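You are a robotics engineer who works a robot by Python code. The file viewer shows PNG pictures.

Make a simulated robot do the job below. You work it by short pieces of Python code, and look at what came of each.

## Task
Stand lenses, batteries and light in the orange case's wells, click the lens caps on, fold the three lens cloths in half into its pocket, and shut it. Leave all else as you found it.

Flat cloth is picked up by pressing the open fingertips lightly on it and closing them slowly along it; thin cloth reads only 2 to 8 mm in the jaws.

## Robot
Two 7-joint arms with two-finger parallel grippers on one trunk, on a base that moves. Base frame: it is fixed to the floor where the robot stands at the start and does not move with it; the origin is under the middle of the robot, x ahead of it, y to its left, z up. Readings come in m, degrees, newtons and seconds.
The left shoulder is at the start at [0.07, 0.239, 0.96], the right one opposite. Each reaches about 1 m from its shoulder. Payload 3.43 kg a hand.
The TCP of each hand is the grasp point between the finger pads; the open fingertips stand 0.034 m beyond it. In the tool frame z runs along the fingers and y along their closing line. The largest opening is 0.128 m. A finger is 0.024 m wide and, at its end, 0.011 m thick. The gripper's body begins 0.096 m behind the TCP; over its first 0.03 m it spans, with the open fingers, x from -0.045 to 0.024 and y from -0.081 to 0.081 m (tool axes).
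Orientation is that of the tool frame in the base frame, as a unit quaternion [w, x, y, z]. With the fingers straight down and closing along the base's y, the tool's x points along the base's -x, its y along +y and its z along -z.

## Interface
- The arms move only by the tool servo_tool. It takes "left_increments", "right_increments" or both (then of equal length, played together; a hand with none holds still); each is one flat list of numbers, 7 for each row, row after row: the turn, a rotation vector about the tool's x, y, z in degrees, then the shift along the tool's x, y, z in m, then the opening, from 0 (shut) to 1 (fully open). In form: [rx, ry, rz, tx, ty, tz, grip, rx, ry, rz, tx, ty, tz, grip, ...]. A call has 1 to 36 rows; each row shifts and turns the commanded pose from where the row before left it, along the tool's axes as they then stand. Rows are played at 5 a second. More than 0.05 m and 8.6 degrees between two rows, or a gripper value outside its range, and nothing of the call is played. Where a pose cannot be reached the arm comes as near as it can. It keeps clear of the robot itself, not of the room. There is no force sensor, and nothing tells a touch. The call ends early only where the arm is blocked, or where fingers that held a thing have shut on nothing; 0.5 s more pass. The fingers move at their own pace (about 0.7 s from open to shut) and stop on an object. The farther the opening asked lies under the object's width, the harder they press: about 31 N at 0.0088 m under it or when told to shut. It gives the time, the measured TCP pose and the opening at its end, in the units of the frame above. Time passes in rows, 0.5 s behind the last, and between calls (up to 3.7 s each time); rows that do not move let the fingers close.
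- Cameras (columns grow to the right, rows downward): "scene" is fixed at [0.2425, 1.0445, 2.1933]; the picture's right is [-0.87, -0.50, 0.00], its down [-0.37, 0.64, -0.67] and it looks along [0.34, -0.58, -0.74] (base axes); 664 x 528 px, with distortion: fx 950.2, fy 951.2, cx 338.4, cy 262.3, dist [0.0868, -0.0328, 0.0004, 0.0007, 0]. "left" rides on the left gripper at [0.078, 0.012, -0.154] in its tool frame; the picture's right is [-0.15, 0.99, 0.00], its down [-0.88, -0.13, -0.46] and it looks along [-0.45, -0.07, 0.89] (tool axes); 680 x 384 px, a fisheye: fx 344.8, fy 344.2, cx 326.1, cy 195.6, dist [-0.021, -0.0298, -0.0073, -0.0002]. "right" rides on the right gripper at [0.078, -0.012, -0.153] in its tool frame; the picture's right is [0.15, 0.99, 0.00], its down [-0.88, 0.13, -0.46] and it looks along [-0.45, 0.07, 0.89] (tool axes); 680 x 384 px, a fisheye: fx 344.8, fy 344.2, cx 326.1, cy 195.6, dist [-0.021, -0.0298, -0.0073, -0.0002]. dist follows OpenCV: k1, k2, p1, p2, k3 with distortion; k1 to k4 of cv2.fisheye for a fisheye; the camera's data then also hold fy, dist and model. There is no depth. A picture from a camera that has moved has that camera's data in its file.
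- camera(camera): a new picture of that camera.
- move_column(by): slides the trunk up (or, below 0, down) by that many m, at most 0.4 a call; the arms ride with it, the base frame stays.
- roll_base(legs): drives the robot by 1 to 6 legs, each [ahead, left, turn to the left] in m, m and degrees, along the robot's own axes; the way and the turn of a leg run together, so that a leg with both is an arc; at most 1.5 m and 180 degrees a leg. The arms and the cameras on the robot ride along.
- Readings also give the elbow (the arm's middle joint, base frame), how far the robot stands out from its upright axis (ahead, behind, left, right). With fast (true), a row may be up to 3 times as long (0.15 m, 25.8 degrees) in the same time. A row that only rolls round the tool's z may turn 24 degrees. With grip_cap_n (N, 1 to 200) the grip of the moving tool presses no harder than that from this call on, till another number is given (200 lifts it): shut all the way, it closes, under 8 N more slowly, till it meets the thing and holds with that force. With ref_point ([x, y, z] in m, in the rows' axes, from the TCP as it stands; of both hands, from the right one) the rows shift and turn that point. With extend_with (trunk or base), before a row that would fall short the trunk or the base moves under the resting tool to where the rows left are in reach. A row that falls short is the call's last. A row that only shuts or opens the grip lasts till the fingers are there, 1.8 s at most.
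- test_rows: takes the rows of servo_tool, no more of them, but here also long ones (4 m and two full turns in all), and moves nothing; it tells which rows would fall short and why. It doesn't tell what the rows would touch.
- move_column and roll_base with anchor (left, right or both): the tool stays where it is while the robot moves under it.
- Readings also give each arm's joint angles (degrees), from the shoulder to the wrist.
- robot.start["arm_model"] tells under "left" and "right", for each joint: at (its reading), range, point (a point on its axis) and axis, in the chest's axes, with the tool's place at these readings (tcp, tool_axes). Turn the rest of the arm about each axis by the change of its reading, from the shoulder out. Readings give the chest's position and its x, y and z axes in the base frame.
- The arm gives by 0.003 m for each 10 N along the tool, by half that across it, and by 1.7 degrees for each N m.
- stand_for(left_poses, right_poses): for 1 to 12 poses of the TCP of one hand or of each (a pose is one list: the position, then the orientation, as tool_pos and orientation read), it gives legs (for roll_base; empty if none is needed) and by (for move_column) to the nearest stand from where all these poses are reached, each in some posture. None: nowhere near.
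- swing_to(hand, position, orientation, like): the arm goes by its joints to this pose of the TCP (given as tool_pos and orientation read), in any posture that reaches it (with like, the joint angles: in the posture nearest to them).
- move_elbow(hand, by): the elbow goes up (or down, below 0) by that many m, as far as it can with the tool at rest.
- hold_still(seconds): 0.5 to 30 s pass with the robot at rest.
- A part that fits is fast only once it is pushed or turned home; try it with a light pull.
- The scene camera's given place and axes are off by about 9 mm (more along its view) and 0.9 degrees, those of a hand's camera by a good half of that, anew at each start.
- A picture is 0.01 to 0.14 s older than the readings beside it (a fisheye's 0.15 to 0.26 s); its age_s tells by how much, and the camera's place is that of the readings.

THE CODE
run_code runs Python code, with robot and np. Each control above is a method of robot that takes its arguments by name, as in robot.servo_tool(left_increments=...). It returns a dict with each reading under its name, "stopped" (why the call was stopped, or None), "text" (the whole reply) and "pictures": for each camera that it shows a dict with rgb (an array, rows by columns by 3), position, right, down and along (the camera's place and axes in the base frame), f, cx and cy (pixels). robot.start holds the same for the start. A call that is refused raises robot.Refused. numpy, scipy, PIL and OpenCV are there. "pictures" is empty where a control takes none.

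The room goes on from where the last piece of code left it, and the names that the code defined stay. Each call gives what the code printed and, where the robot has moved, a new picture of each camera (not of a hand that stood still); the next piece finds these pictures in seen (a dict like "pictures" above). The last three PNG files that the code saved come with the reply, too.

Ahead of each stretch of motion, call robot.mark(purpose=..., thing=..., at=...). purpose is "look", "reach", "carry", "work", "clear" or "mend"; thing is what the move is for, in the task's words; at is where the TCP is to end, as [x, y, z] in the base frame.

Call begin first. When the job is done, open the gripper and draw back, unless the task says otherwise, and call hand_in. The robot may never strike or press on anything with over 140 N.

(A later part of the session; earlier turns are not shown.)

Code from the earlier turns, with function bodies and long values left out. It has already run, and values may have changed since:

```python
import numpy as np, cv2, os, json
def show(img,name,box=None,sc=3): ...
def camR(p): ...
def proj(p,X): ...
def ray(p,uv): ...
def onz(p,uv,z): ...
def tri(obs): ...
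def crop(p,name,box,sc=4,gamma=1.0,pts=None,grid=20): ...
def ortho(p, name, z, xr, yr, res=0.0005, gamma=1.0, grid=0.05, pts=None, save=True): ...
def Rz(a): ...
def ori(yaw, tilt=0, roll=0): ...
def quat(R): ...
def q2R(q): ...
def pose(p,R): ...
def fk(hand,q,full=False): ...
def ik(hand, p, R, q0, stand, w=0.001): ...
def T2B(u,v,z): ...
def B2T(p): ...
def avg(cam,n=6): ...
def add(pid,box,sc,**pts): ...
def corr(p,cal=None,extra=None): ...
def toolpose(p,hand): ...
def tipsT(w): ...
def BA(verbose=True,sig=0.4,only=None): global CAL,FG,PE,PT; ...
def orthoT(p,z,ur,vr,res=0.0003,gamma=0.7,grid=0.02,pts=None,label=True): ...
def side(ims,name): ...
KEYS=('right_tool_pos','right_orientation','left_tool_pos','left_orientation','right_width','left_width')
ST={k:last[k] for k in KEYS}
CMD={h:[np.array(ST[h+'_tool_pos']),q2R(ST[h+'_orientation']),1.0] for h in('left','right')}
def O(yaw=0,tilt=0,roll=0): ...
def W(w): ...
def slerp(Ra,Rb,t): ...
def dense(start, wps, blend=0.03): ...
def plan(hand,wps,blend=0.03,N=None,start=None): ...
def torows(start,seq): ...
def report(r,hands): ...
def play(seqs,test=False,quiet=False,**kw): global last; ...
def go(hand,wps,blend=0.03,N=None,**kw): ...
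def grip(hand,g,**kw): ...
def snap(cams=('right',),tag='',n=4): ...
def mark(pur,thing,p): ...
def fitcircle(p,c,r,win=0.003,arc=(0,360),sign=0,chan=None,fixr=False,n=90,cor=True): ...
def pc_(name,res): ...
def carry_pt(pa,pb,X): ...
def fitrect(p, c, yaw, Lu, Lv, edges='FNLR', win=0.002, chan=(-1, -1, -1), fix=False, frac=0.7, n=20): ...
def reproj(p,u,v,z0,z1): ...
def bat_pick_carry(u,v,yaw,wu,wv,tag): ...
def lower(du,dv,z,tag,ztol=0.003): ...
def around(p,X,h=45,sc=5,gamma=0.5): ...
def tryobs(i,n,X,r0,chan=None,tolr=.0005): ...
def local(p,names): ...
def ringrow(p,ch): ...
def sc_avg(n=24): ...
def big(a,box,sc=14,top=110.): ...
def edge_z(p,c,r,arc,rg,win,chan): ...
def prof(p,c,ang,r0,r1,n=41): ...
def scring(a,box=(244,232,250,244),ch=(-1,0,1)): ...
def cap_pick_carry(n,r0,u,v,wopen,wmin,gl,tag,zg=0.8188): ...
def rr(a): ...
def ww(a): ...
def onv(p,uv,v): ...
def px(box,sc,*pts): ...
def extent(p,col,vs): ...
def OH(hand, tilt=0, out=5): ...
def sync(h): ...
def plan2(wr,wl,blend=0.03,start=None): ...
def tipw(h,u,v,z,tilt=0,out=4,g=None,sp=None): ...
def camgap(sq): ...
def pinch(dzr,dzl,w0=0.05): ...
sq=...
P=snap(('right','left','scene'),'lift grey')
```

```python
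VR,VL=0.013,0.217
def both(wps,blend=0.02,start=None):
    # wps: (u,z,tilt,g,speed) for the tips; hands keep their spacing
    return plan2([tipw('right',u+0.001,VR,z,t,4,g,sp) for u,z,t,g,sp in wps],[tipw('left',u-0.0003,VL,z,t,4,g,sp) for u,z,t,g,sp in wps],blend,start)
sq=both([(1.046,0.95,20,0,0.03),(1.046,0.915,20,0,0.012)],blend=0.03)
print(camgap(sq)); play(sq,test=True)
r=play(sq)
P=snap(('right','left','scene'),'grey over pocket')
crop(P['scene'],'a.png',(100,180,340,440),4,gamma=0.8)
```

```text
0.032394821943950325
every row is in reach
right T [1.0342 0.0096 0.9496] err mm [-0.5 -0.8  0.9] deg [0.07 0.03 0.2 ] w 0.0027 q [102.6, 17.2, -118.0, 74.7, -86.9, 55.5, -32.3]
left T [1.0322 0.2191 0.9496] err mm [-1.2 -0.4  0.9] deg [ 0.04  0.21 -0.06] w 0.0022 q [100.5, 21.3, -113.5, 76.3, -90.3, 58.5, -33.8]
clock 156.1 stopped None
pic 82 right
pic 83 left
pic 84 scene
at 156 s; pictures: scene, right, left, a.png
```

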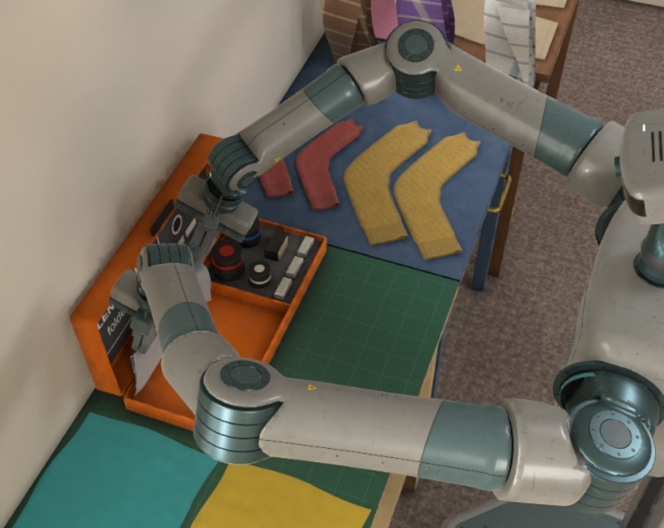

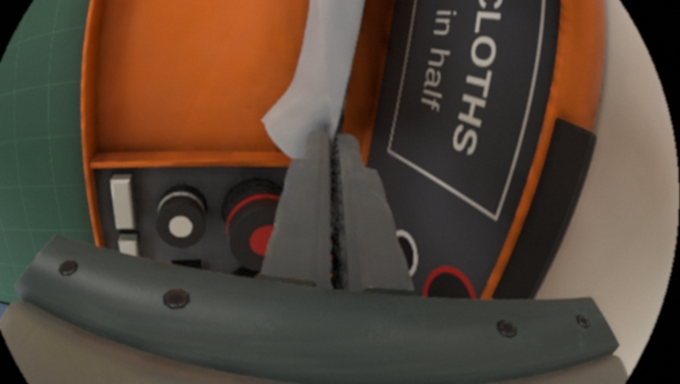

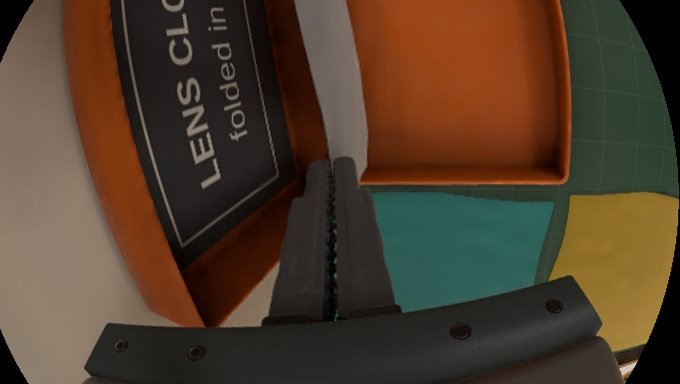

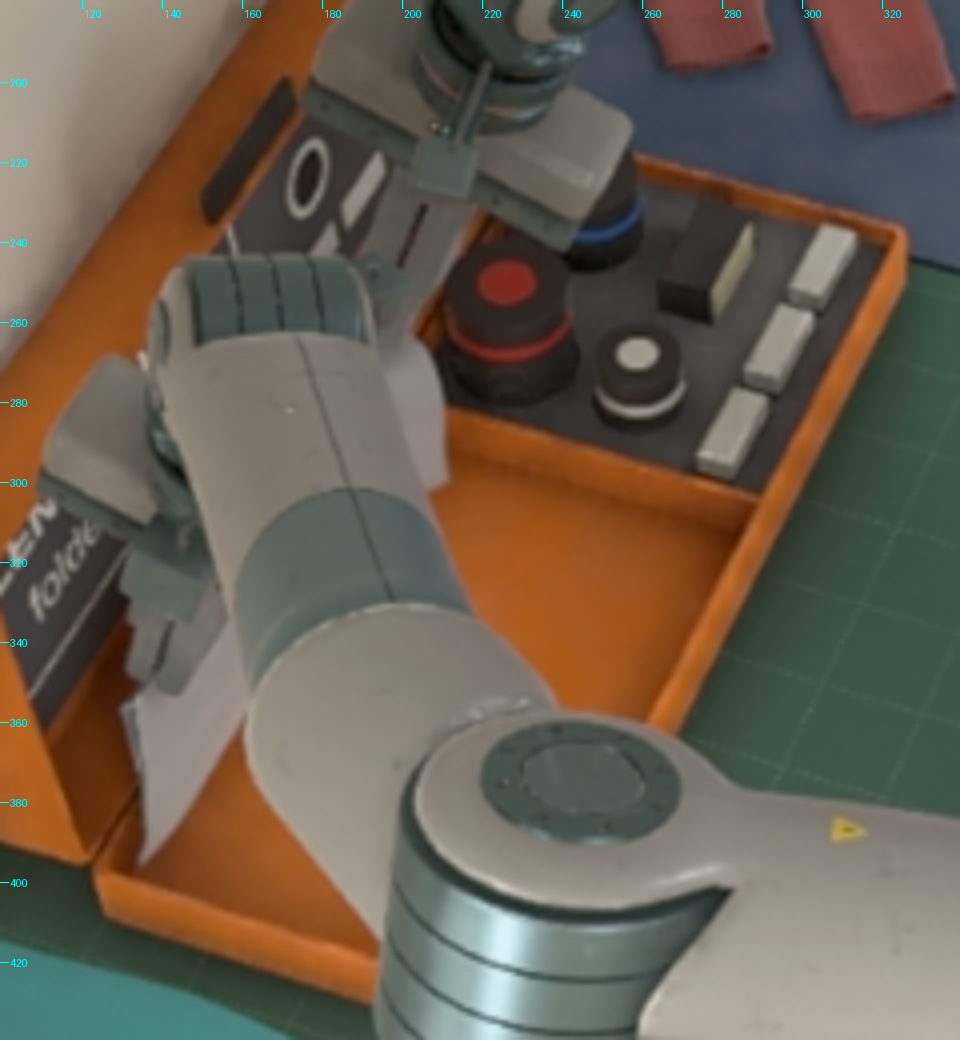

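```python
sq=both([(1.034,0.896,20,0,0.012),(0.975,0.836,24,0,0.015),(0.926,0.798,27,0,0.013)],blend=0.02)
r=play(sq)
P=snap(('right','left','scene'),'grey laid')
side([orthoT(P[h],0.786,(0.86,1.09),(-0.06,0.29),res=0.0005,gamma=0.8,grid=0.05) for h in('left','right')],'a.png')
```

```text
right T [0.9101 0.0106 0.8305] err mm [-0.6  0.1  0.5] deg [ 0.31  0.06 -0.28] w 0.003 q [97.2, 22.2, -125.7, 103.9, -124.9, 51.9, 9.5]
left T [0.9078 0.2192 0.8307] err mm [-1.6 -0.3  0.7] deg [0.05 0.23 0.06] w 0.0022 q [94.7, 27.5, -121.9, 105.5, -126.0, 54.3, 4.3]
clock 161.2 stopped None
pic 85 right
pic 86 left
pic 87 scene
at 161 s; pictures: scene, right, left, a.png
```

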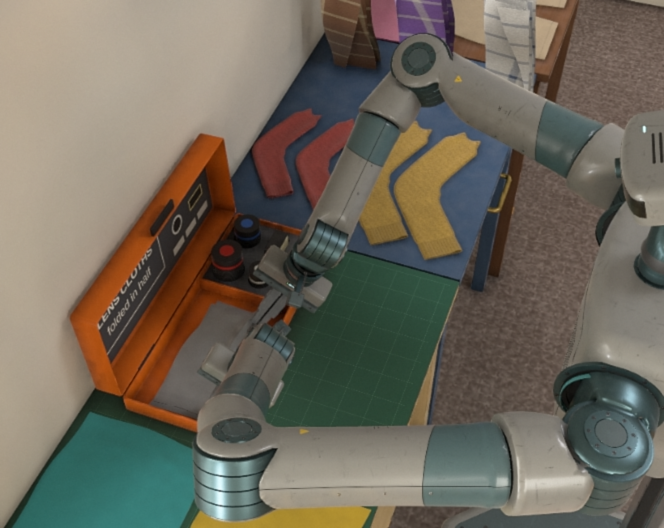

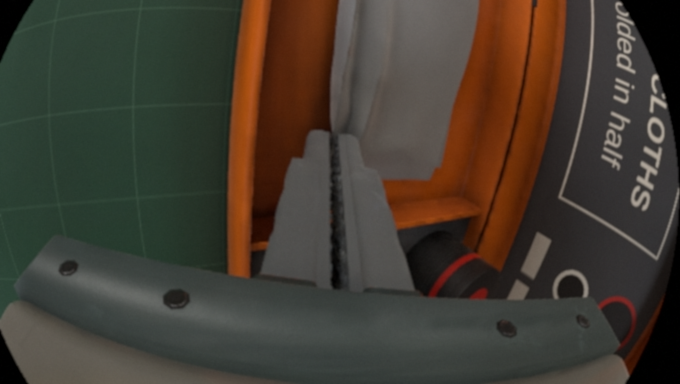

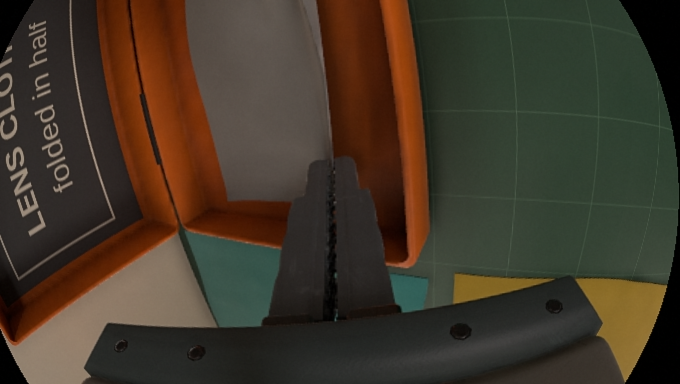

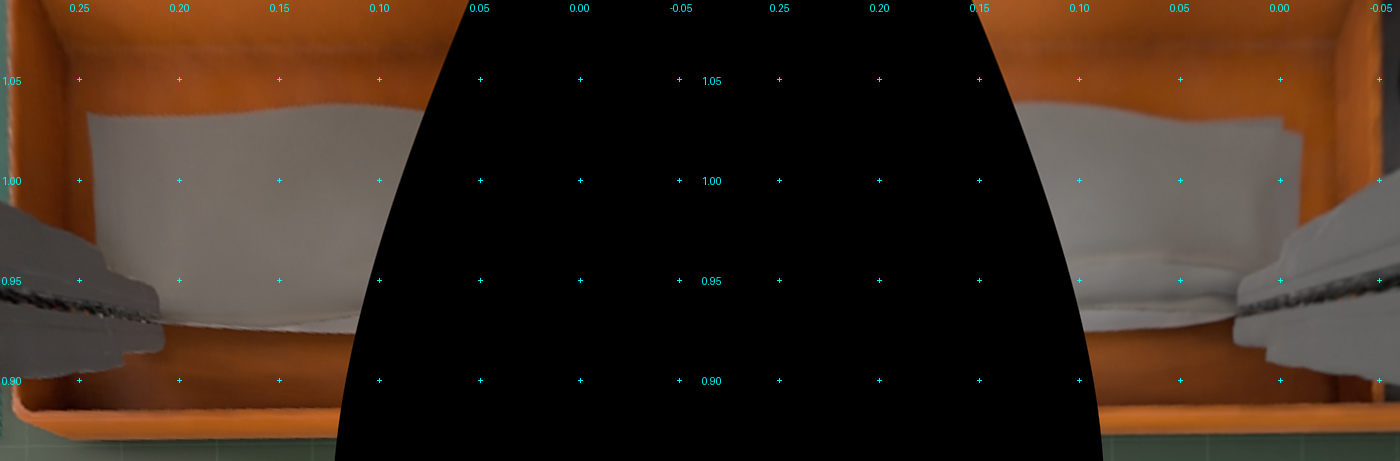

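```python
mark('clear','grey lens cloth',T2B(0.86,0.013,0.93))
s0={h:[(CMD[h][0],CMD[h][1],W(0.022))] for h in('right','left')}
s1=both([(0.912,0.826,27,W(0.024),0.012),(0.88,0.89,15,W(0.05),0.035)],blend=0.015,start=(s0['right'][-1],s0['left'][-1]))
r=play({h:s0[h]+s1[h] for h in s0})
P=snap(('right','left','scene'),'grey released')
side([orthoT(P[h],0.786,(0.86,1.09),(-0.06,0.29),res=0.0005,gamma=0.8,grid=0.05) for h in('left','right')],'a.png')
crop(P['scene'],'b.png',(110,250,320,450),5,gamma=0.8)
```

```text
right T [0.8707 0.0104 0.9255] err mm [-1.  -0.   0.8] deg [ 0.17 -0.18 -0.18] w 0.05 q [108.4, 24.0, -123.0, 107.3, -97.1, 54.8, -5.3]
left T [0.8691 0.2191 0.9255] err mm [-1.3 -0.4  0.8] deg [-0.06 -0.17  0.04] w 0.0505 q [105.6, 29.3, -119.1, 108.8, -99.3, 58.7, -8.4]
clock 163.7 stopped None
pic 88 right
pic 89 left
pic 90 scene
at 164 s; pictures: scene, right, left, a.png, b.png
```

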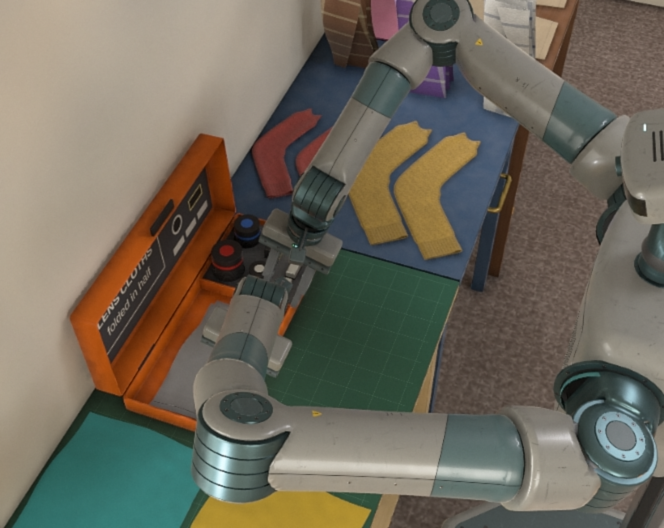

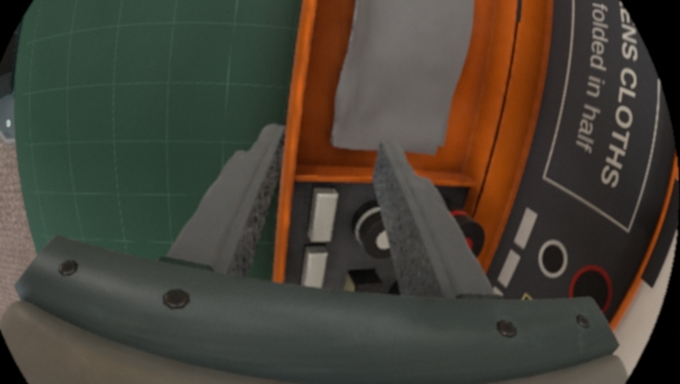

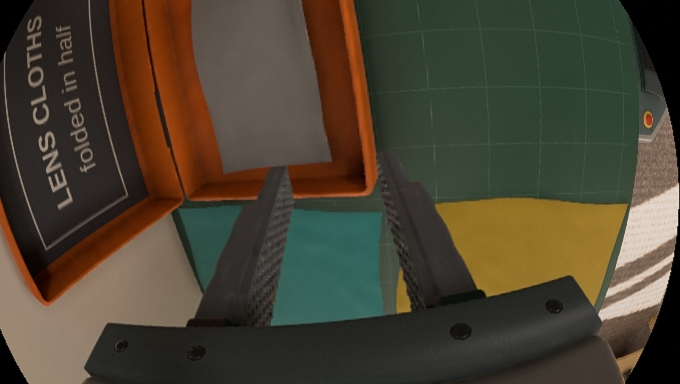

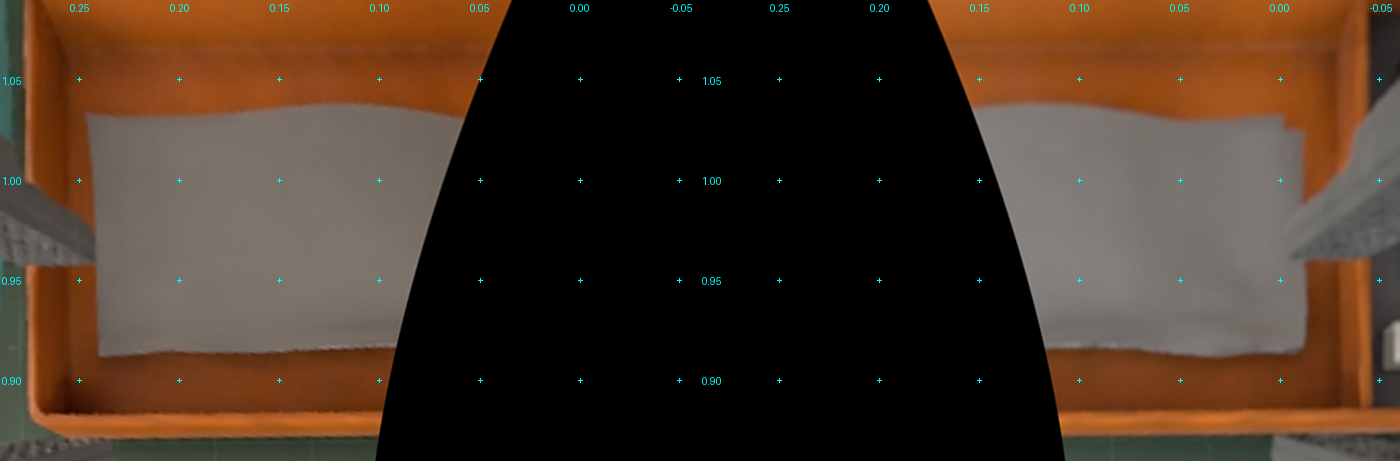

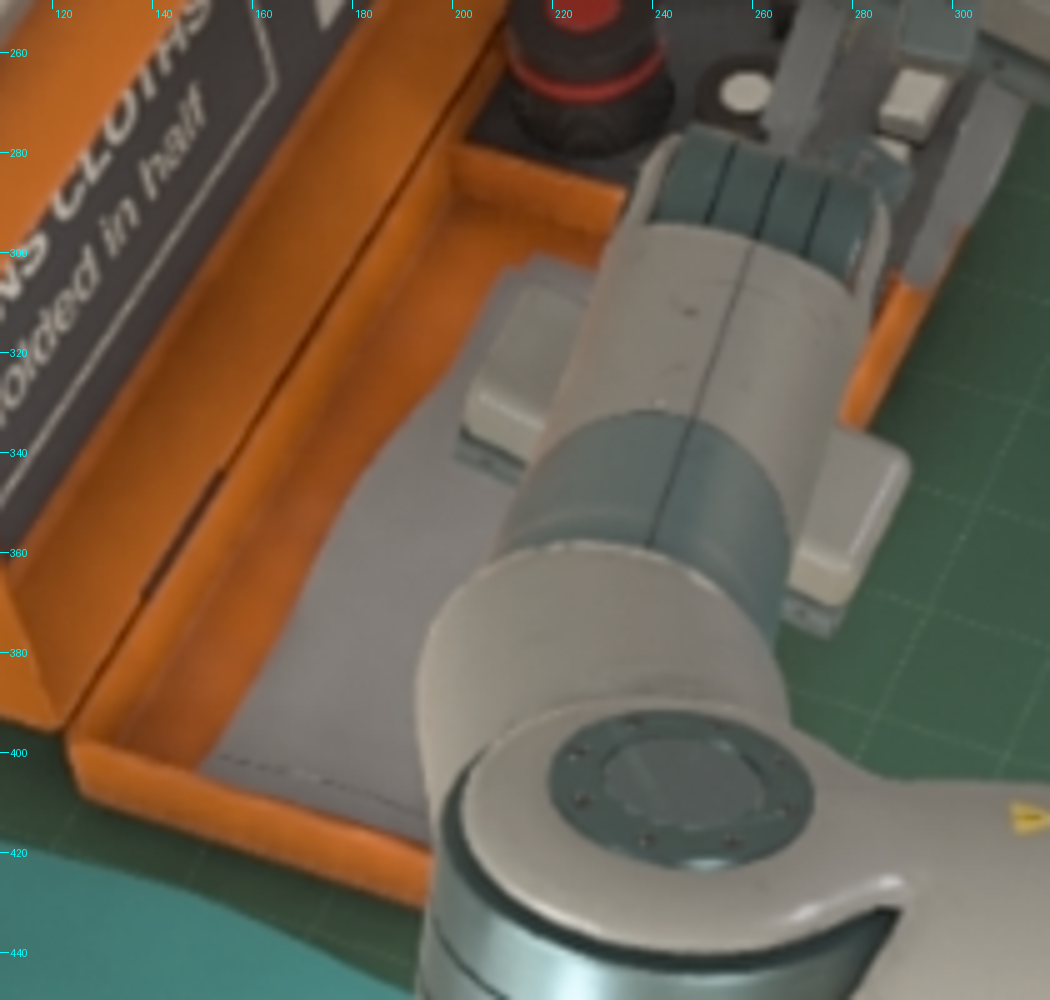

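```python
mark('reach','yellow lens cloth',T2B(0.732,0.305,0.816))
old={h:(np.array(ST[h+'_tool_pos']),q2R(ST[h+'_orientation'])) for h in CMD}
r=robot.roll_base(legs=[[0.006,0.19,0.0]]); last=r; print(r['text'])
for k in KEYS: ST[k]=r[k]
print(B2T(r['robot x, y, heading'][:2]+[0]))
for h in CMD:
    sync(h); print(h,B2T(CMD[h][0]).round(4))
assert r['stopped'] is None
YL=dict(right=(0.7315,0.307),left=(0.734,0.511))
sq=plan2([tipw('right',*YL['right'],0.85),tipw('right',*YL['right'],0.805,sp=0.025)],[tipw('left',*YL['left'],0.85),tipw('left',*YL['left'],0.805,sp=0.025)])
print(camgap(sq)); r=play(sq)
P=snap(('right','left','scene'),'hover yellow')
side([orthoT(P[h],0.78,(0.58,0.89),(0.24,0.58),res=0.0005,gamma=0.8,grid=0.05) for h in('left','right')],'a.png')
```

```text
clock: 166.0
left_tool_pos: [0.7946, 0.5506, 0.9256]
left_orientation: [-0.077, 0.754, -0.644, 0.11]
left_width: 0.0505
left_joint angles: [105.8, 29.2, -119.2, 108.6, -98.7, 58.7, -8.8]
left_elbow: [0.566, 0.821, 1.291]
right_tool_pos: [0.8309, 0.3447, 0.9253]
right_orientation: [0.056, 0.639, 0.758, 0.123]
right_width: 0.05
right_joint angles: [108.3, 24.2, -122.9, 107.2, -96.7, 54.7, -5.7]
right_elbow: [0.711, 0.021, 1.31]
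trunk travel left (down, up): [-0.681, 0.259]
robot x, y, heading: [0.1946, 0.3296, 9.7]
stands out: [0.67, 0.3, 0.5, 0.47]
chest position: [0.2008, 0.3304, 1.2]
chest axes: [[0.9861, 0.1661, -0.0046], [-0.1661, 0.9861, 0.0002], [0.0046, 0.0006, 1.0]]
[0.24633087 0.29296147 0.        ]
left [0.8746 0.4119 0.9256]
right [0.8764 0.2028 0.9253]
0.03249348380869335
right T [0.7313 0.3056 0.8403] err mm [-0.2  1.1 -0.6] deg [ 0.04 -0.33 -0.18] w 0.05 q [99.6, 11.0, -121.9, 112.3, -93.9, 54.8, 10.4]
left T [0.7339 0.5149 0.8413] err mm [-0.1  1.4  0.4] deg [-0.05  0.17 -0.01] w 0.0505 q [99.9, 44.7, -124.8, 122.9, -98.8, 59.0, -12.1]
clock 168.6 stopped None
pic 91 right
pic 92 left
pic 93 scene
at 169 s; pictures: scene, right, left, a.png
```

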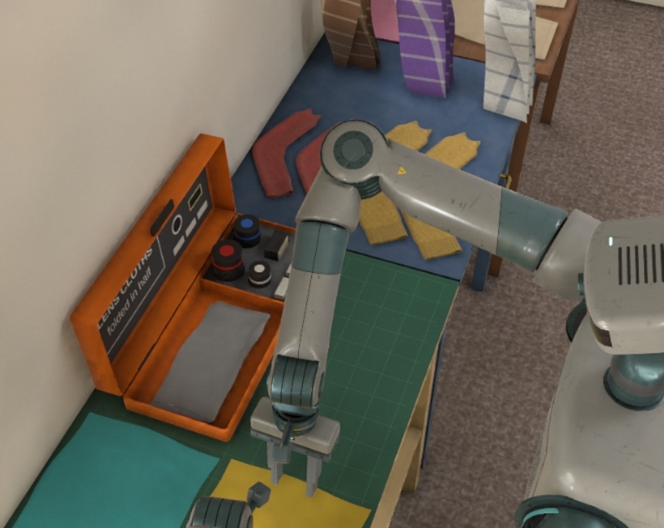

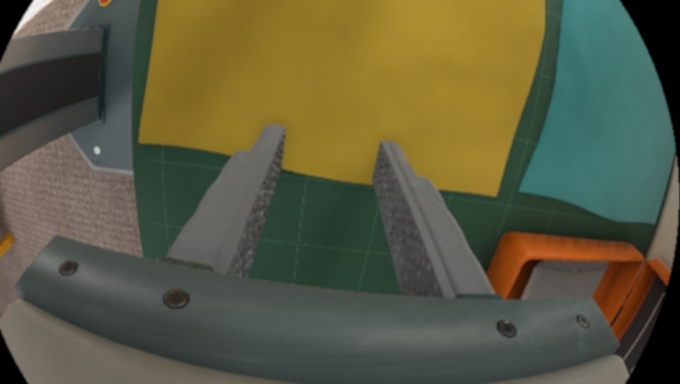

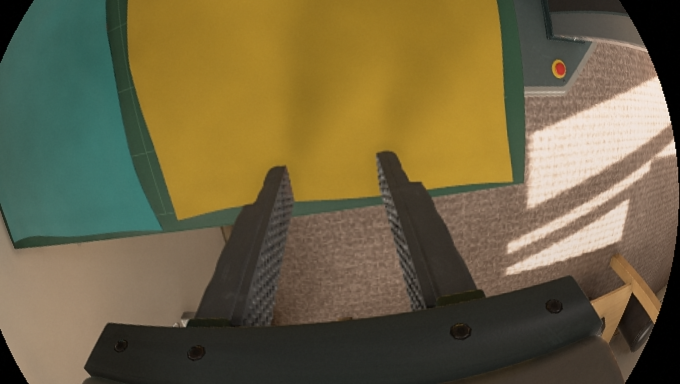

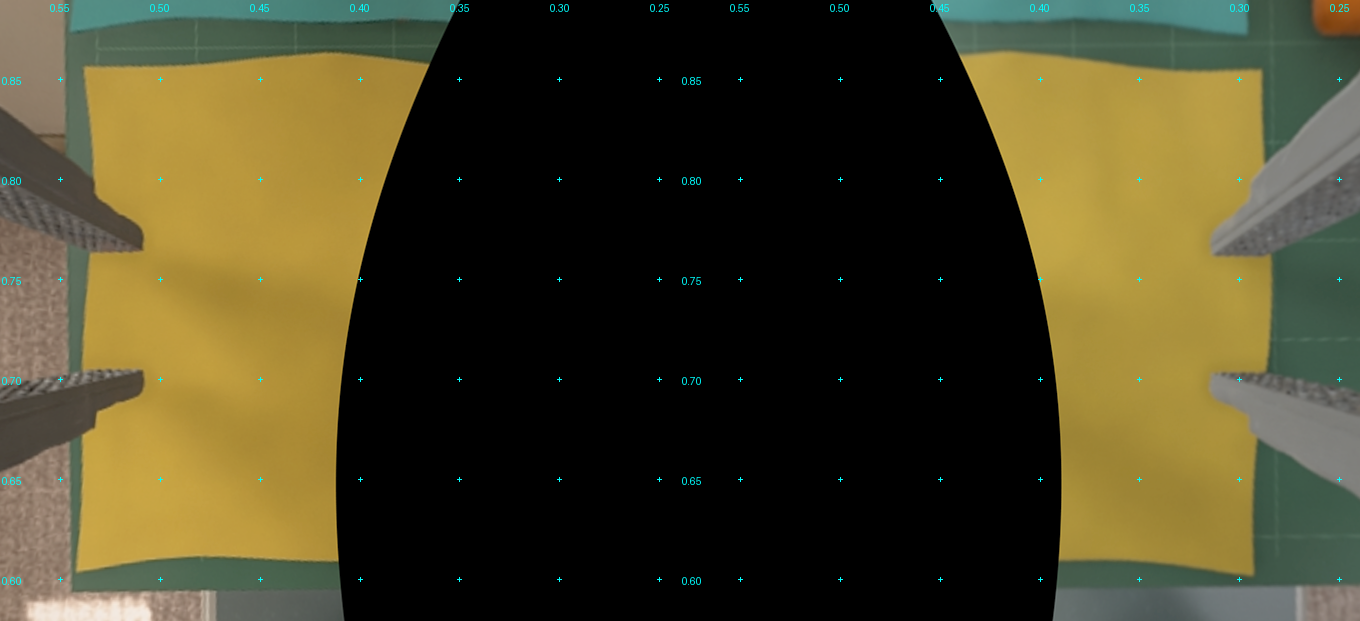

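```python
sq=plan2([tipw('right',0.7315,0.3065,0.788,sp=0.012),tipw('right',0.7315,0.3065,0.779,sp=0.005)],[tipw('left',0.733,0.5105,0.788,sp=0.012),tipw('left',0.733,0.5105,0.778,sp=0.005)])
r=play(sq)
er=r['right_tool_pos'][2]-CMD['right'][0][2]+0.0006; el=r['left_tool_pos'][2]-CMD['left'][0][2]-0.0004
print(er,el)
assert 0.0003<er<0.004 and 0.0003<el<0.004
mark('work','yellow lens cloth',CMD['right'][0])
r=pinch(er-0.0022,el-0.002)
P=snap(('right','left','scene'),'pinch yellow')
side([orthoT(P[h],0.78,(0.58,0.89),(0.24,0.58),res=0.0005,gamma=0.8,grid=0.05) for h in('left','right')],'a.png')
```

```text
right T [0.7312 0.3053 0.8168] err mm [-0.3  1.3  1.9] deg [ 0.12 -0.26 -0.18] w 0.05 q [97.2, 10.5, -123.1, 111.0, -96.4, 54.0, 10.9]
left T [0.7329 0.5132 0.8161] err mm [-0.1  0.2  2.2] deg [0.02 0.09 0.08] w 0.0505 q [96.8, 43.9, -125.2, 121.6, -101.9, 57.8, -11.0]
clock 169.9 stopped None
0.0024876941906462717 0.0017876941906463499
right T [0.732  0.3053 0.8167] err mm [0.5 1.3 1.5] deg [ 0.04 -0.33 -0.02] w 0.0027 q [97.1, 10.5, -123.0, 110.8, -96.3, 54.1, 10.5]
left T [0.7331 0.5122 0.8162] err mm [ 0.1 -0.8  2.5] deg [-0.08 -0.15 -0.  ] w 0.0025 q [96.7, 44.0, -125.1, 121.8, -102.3, 57.7, -10.8]
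clock 177.1 stopped None
pic 94 right
pic 95 left
pic 96 scene
at 177 s; pictures: scene, right, left, a.png
```

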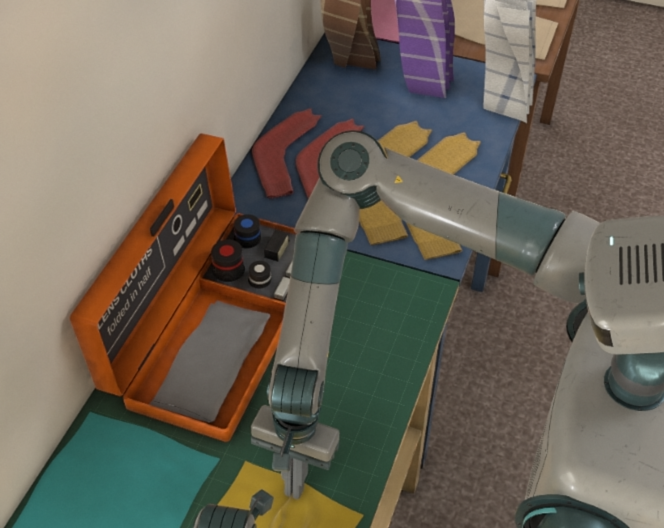

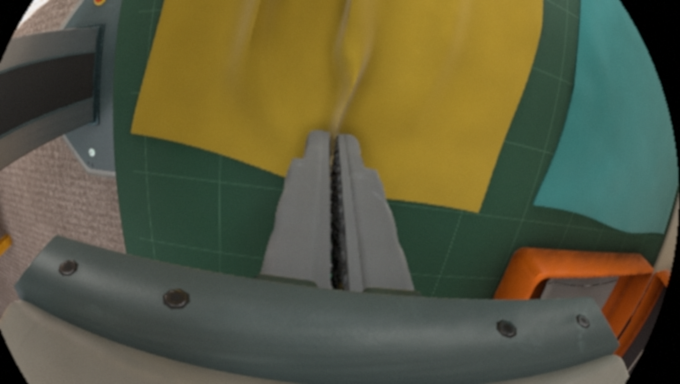

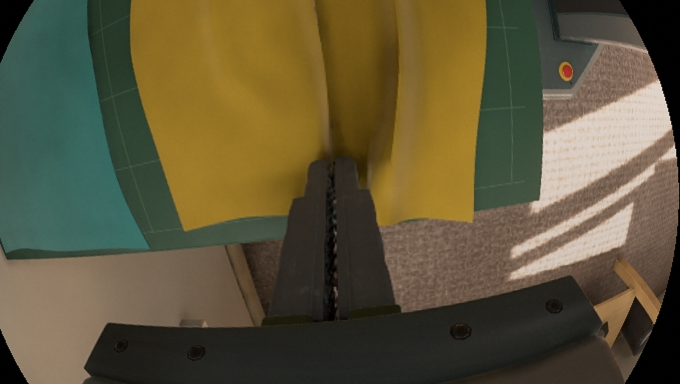

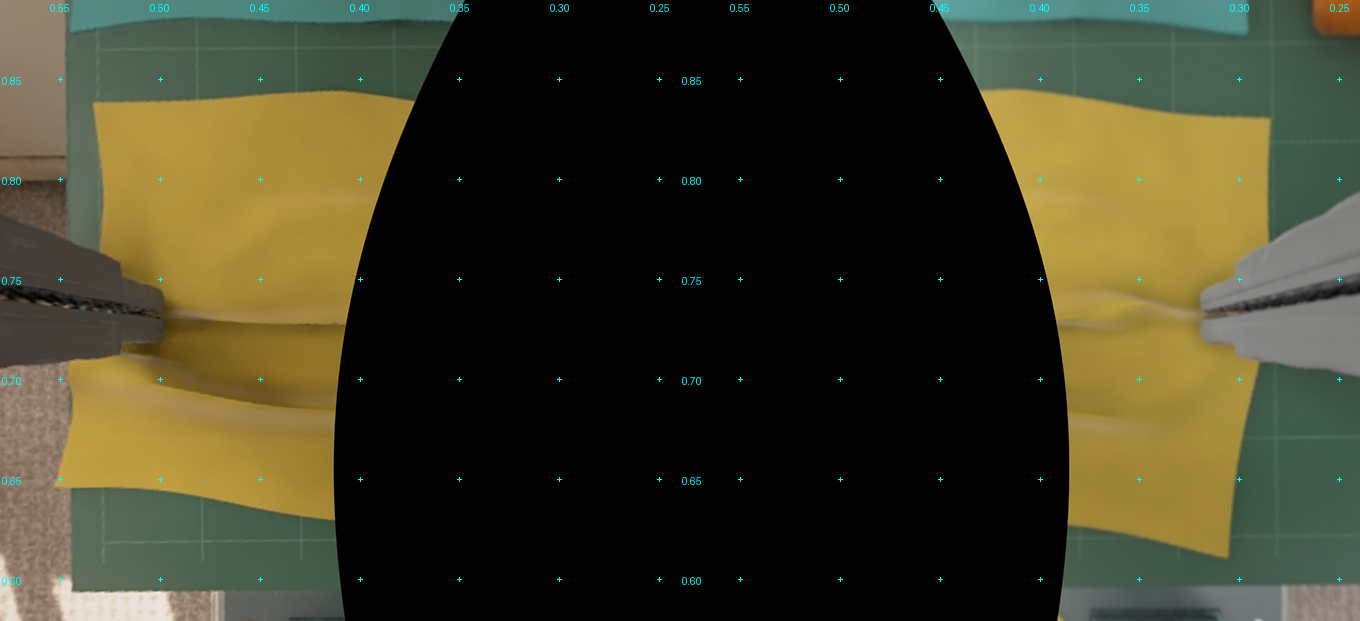

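```python
mark('carry','yellow lens cloth',T2B(0.91,0.011,0.835))
sq=plan2([tipw('right',0.7315,0.3065,0.80,g=0,sp=0.01),tipw('right',0.745,0.295,0.95,sp=0.025)],[tipw('left',0.733,0.5105,0.80,g=0,sp=0.01),tipw('left',0.745,0.499,0.95,sp=0.025)])
r=play(sq)
P=snap(('right','left','scene'),'lift yellow')
crop(P['scene'],'a.png',(170,340,400,528),5,gamma=0.8)
```

```text
right T [0.7441 0.2931 0.9859] err mm [-0.9  0.6 -0. ] deg [ 0.14 -0.1  -0.01] w 0.0027 q [111.9, 16.6, -112.5, 114.2, -76.7, 63.5, 1.0]
left T [0.7443 0.5015 0.9861] err mm [-0.7  0.   0.2] deg [-0.08 -0.15 -0.  ] w 0.0025 q [114.2, 45.5, -117.4, 124.3, -80.2, 68.9, -16.9]
clock 179.6 stopped None
pic 97 right
pic 98 left
pic 99 scene
at 180 s; pictures: scene, right, left, a.png
```

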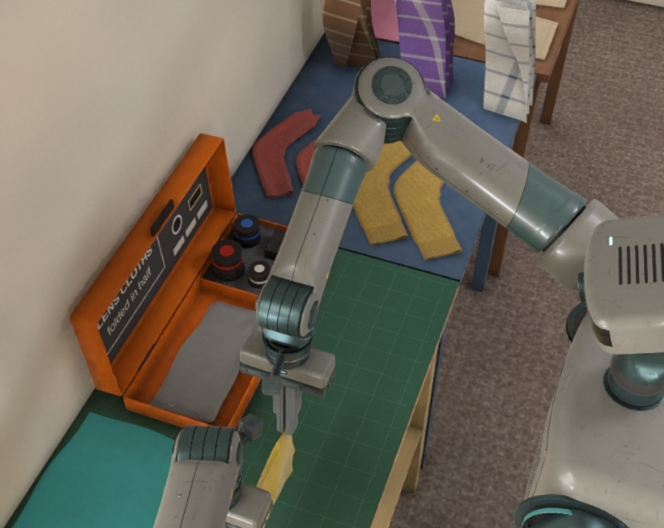

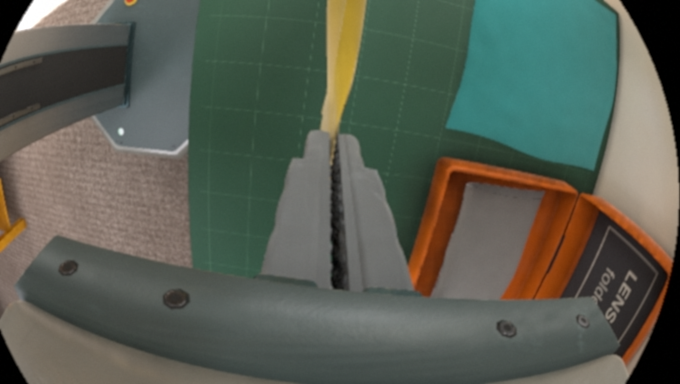

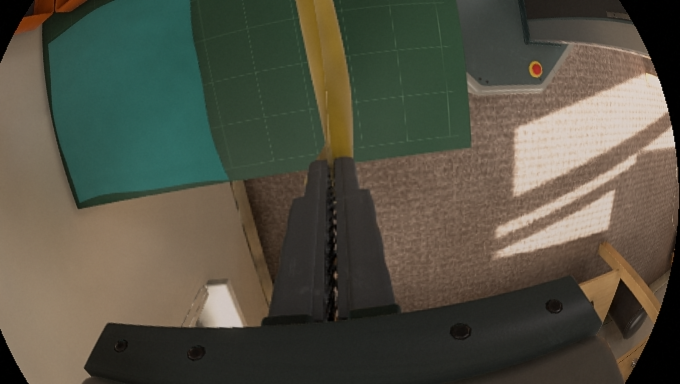

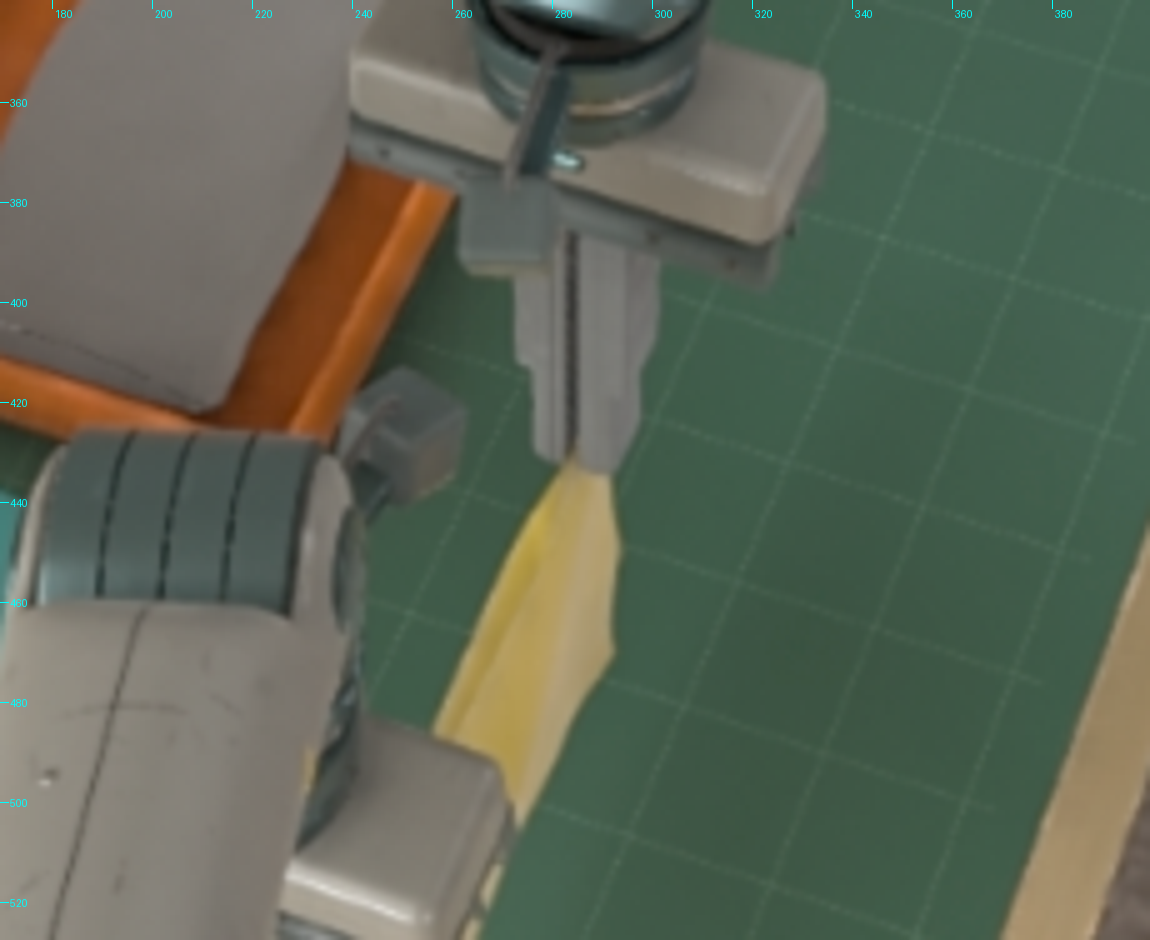

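```python
sq=both([(1.04,0.95,20,0,0.035),(1.04,0.92,20,0,0.012)],blend=0.03)
print(camgap(sq)); play(sq,test=True)
r=play(sq)
P=snap(('right','left','scene'),'yellow over pocket')
crop(P['scene'],'a.png',(100,180,340,440),4,gamma=0.8)
```

```text
0.0323458355599824
every row is in reach
right T [1.0287 0.0108 0.9539] err mm [-0.   0.3  0.2] deg [0.4  0.16 0.26] w 0.0027 q [103.3, 37.4, -117.2, 80.6, -86.8, 55.3, -47.6]
left T [1.0268 0.2198 0.9539] err mm [-0.7  0.3  0.2] deg [ 0.04  0.21 -0.06] w 0.0025 q [99.0, -0.3, -112.1, 62.1, -87.9, 61.8, -26.4]
clock 186.5 stopped None
pic 100 right
pic 101 left
pic 102 scene
at 187 s; pictures: scene, right, left, a.png
```

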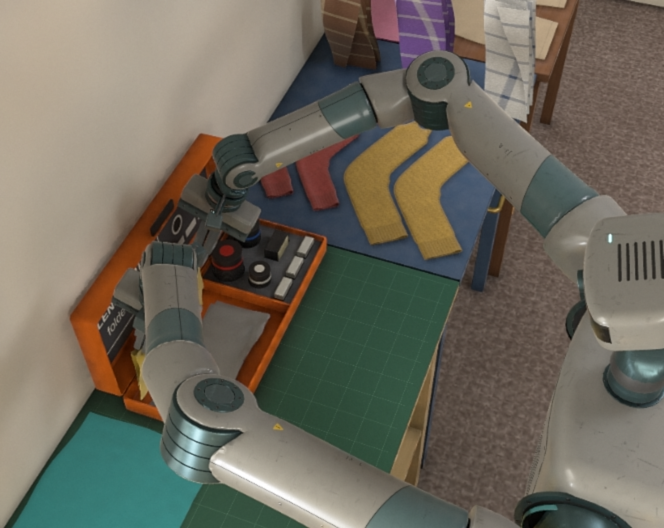

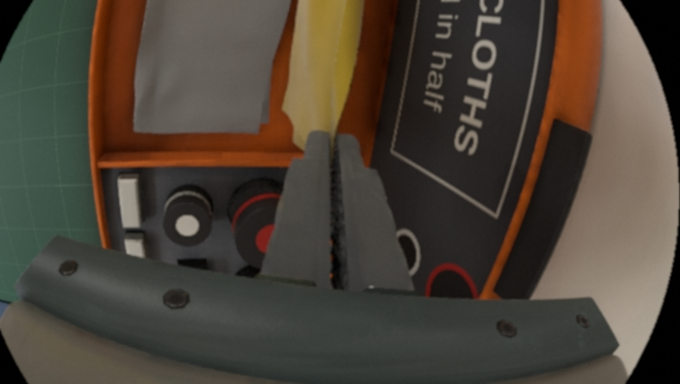

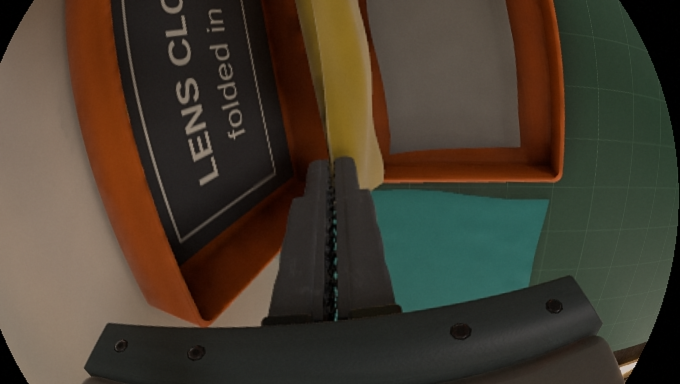

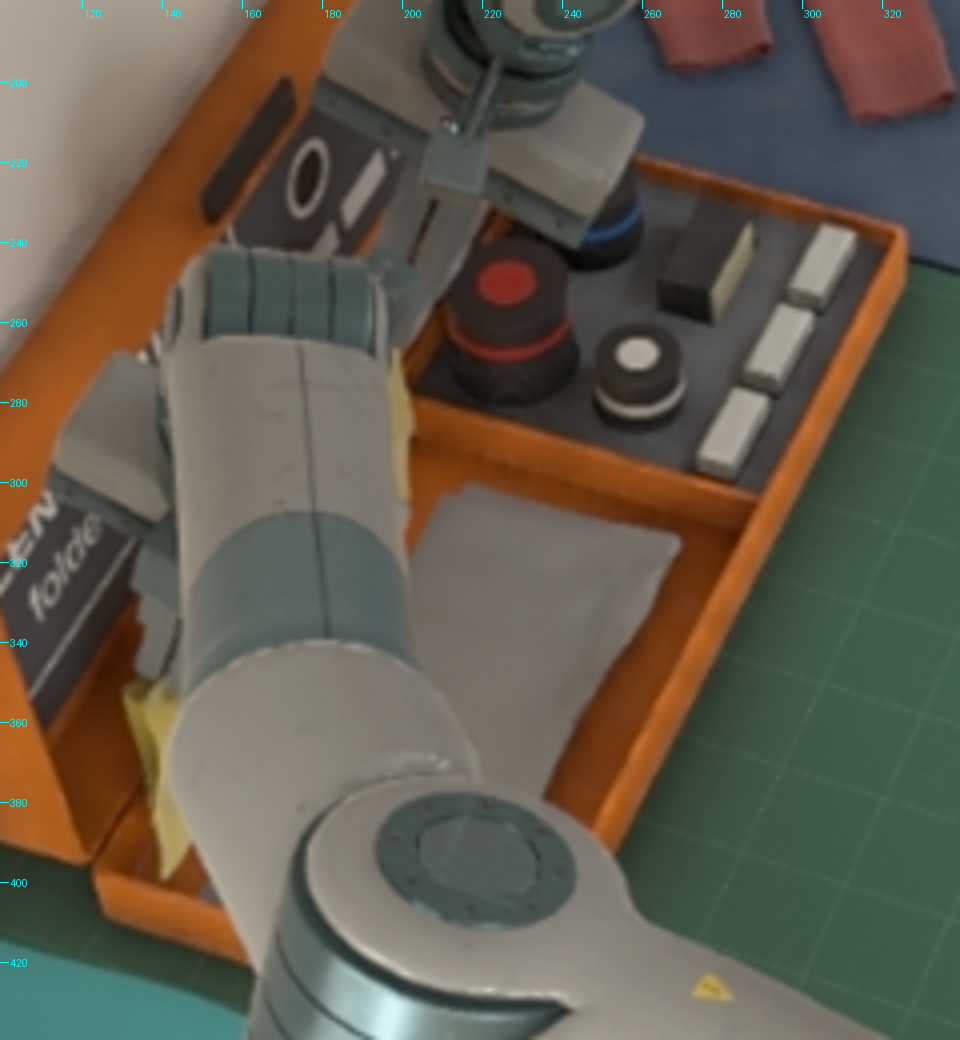

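```python
sq=both([(1.031,0.899,20,0,0.012),(0.975,0.841,24,0,0.015),(0.926,0.803,27,0,0.013)],blend=0.02)
r=play(sq)
P=snap(('right','left','scene'),'yellow laid')
side([orthoT(P[h],0.79,(0.86,1.09),(-0.06,0.29),res=0.0005,gamma=0.8,grid=0.05) for h in('left','right')],'a.png')
crop(P['scene'],'b.png',(110,250,320,450),5,gamma=0.8)
```

```text
right T [0.9107 0.0111 0.8349] err mm [ 0.   0.7 -0.1] deg [ 0.23 -0.28 -0.06] w 0.0027 q [96.6, 47.3, -124.6, 108.1, -125.6, 46.7, -11.6]
left T [0.9087 0.2201 0.8359] err mm [-0.7  0.6  0.9] deg [-0.02  0.38 -0.3 ] w 0.0025 q [96.2, 2.1, -123.0, 91.7, -116.5, 55.2, 13.2]
clock 190.4 stopped None
pic 103 right
pic 104 left
pic 105 scene
at 190 s; pictures: scene, right, left, a.png, b.png
```

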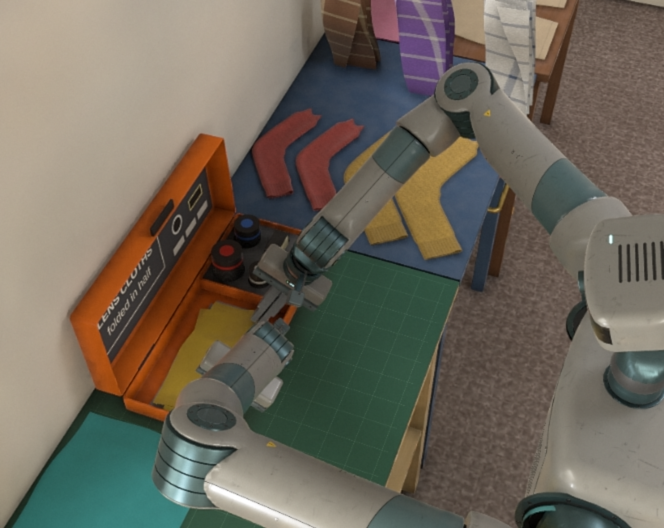

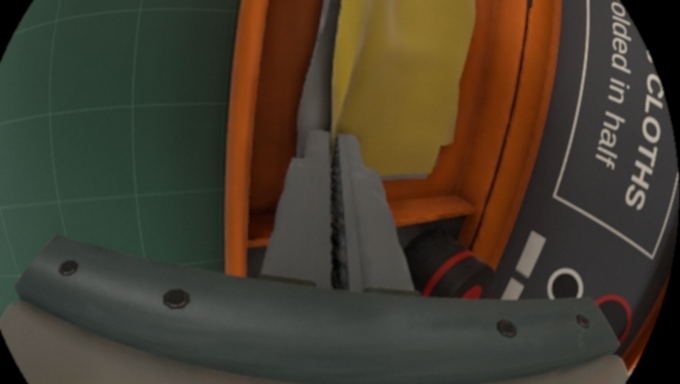

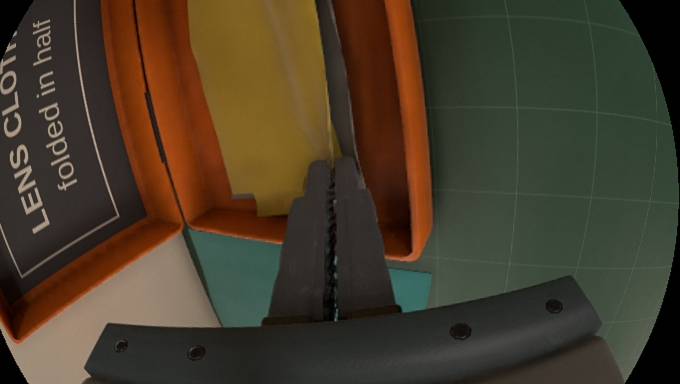

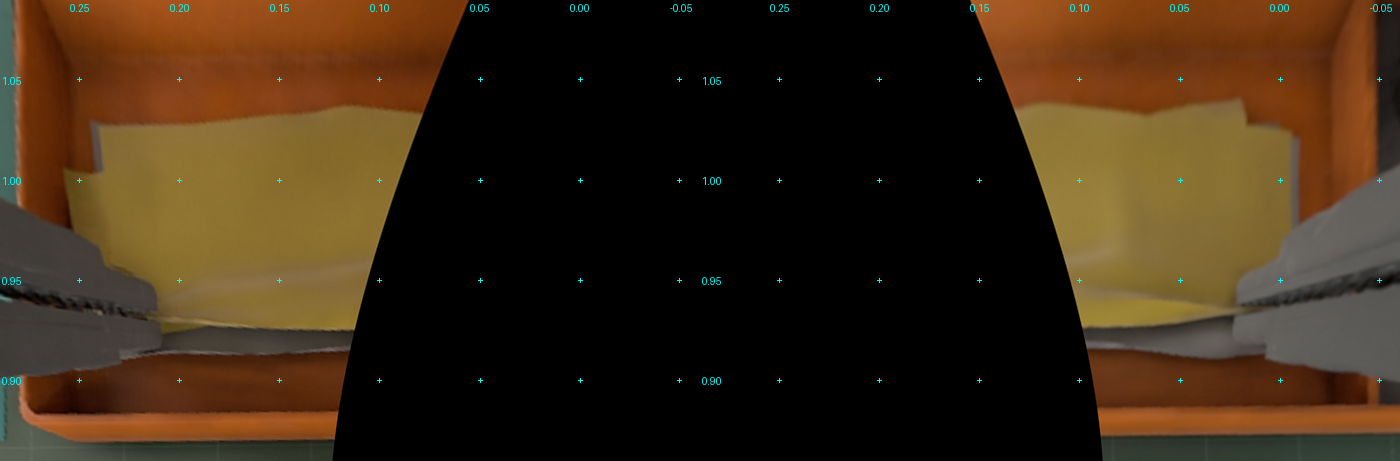

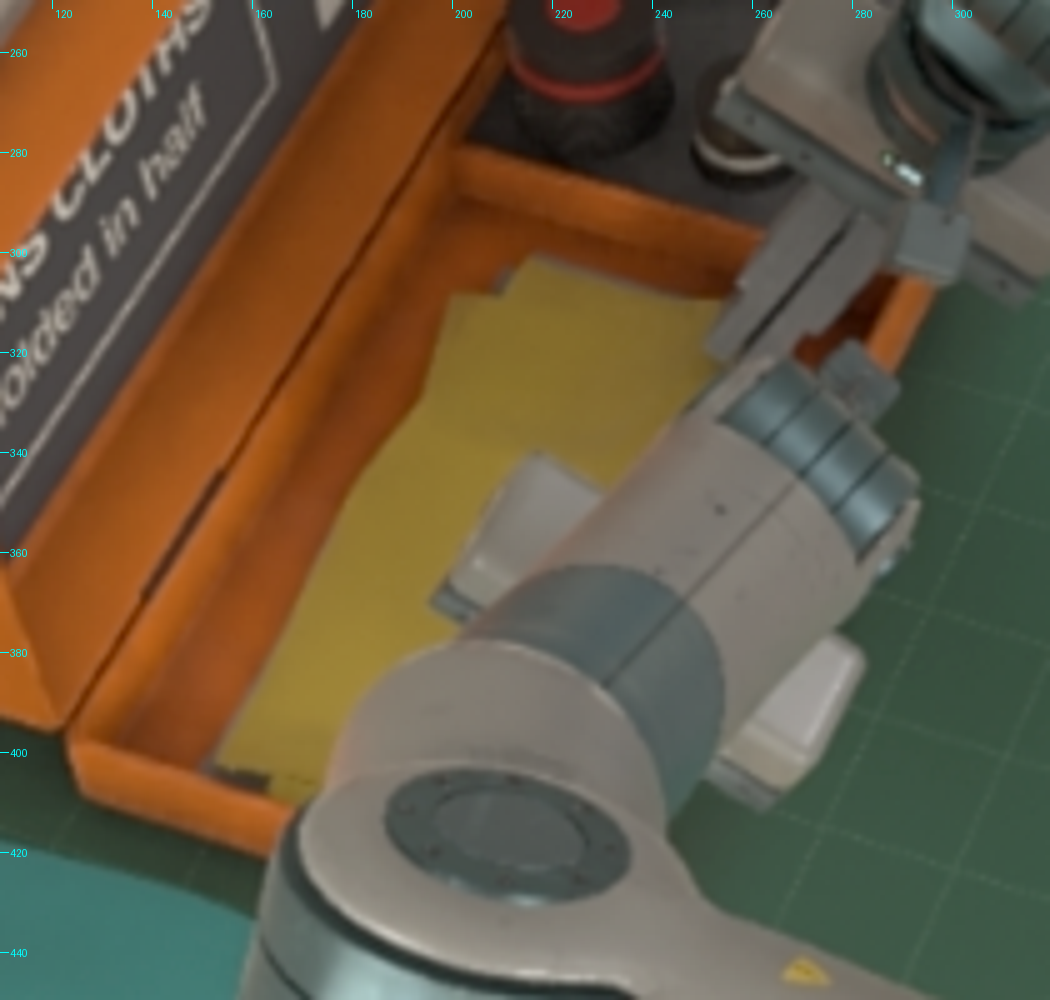

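```python
mark('clear','yellow lens cloth',T2B(0.87,0.013,0.93))
s0={h:[(CMD[h][0],CMD[h][1],W(0.022))] for h in('right','left')}
s1=both([(0.912,0.831,27,W(0.024),0.012),(0.90,0.885,12,W(0.05),0.035)],blend=0.015,start=(s0['right'][-1],s0['left'][-1]))
r=play({h:s0[h]+s1[h] for h in s0})
P=snap(('right','left','scene'),'yellow released')
side([orthoT(P[h],0.79,(0.86,1.09),vr,res=0.0003,gamma=0.8,grid=0.05) for h,vr in(('left',(0.07,0.29)),('right',(-0.06,0.16)))],'a.png')
crop(P['scene'],'b.png',(110,250,320,450),5,gamma=0.8)
```

```text
right T [0.8928 0.0108 0.9197] err mm [-0.7  0.3 -0.4] deg [ 0.15 -0.16 -0.11] w 0.0498 q [105.1, 47.1, -119.6, 104.3, -92.9, 59.4, -33.0]
left T [0.8906 0.2199 0.92  ] err mm [-1.6  0.4 -0.1] deg [-0.04  0.03  0.14] w 0.0505 q [102.1, 4.6, -114.9, 88.0, -88.7, 60.9, -6.9]
clock 192.7 stopped None
pic 106 right
pic 107 left
pic 108 scene
at 193 s; pictures: scene, right, left, a.png, b.png
```

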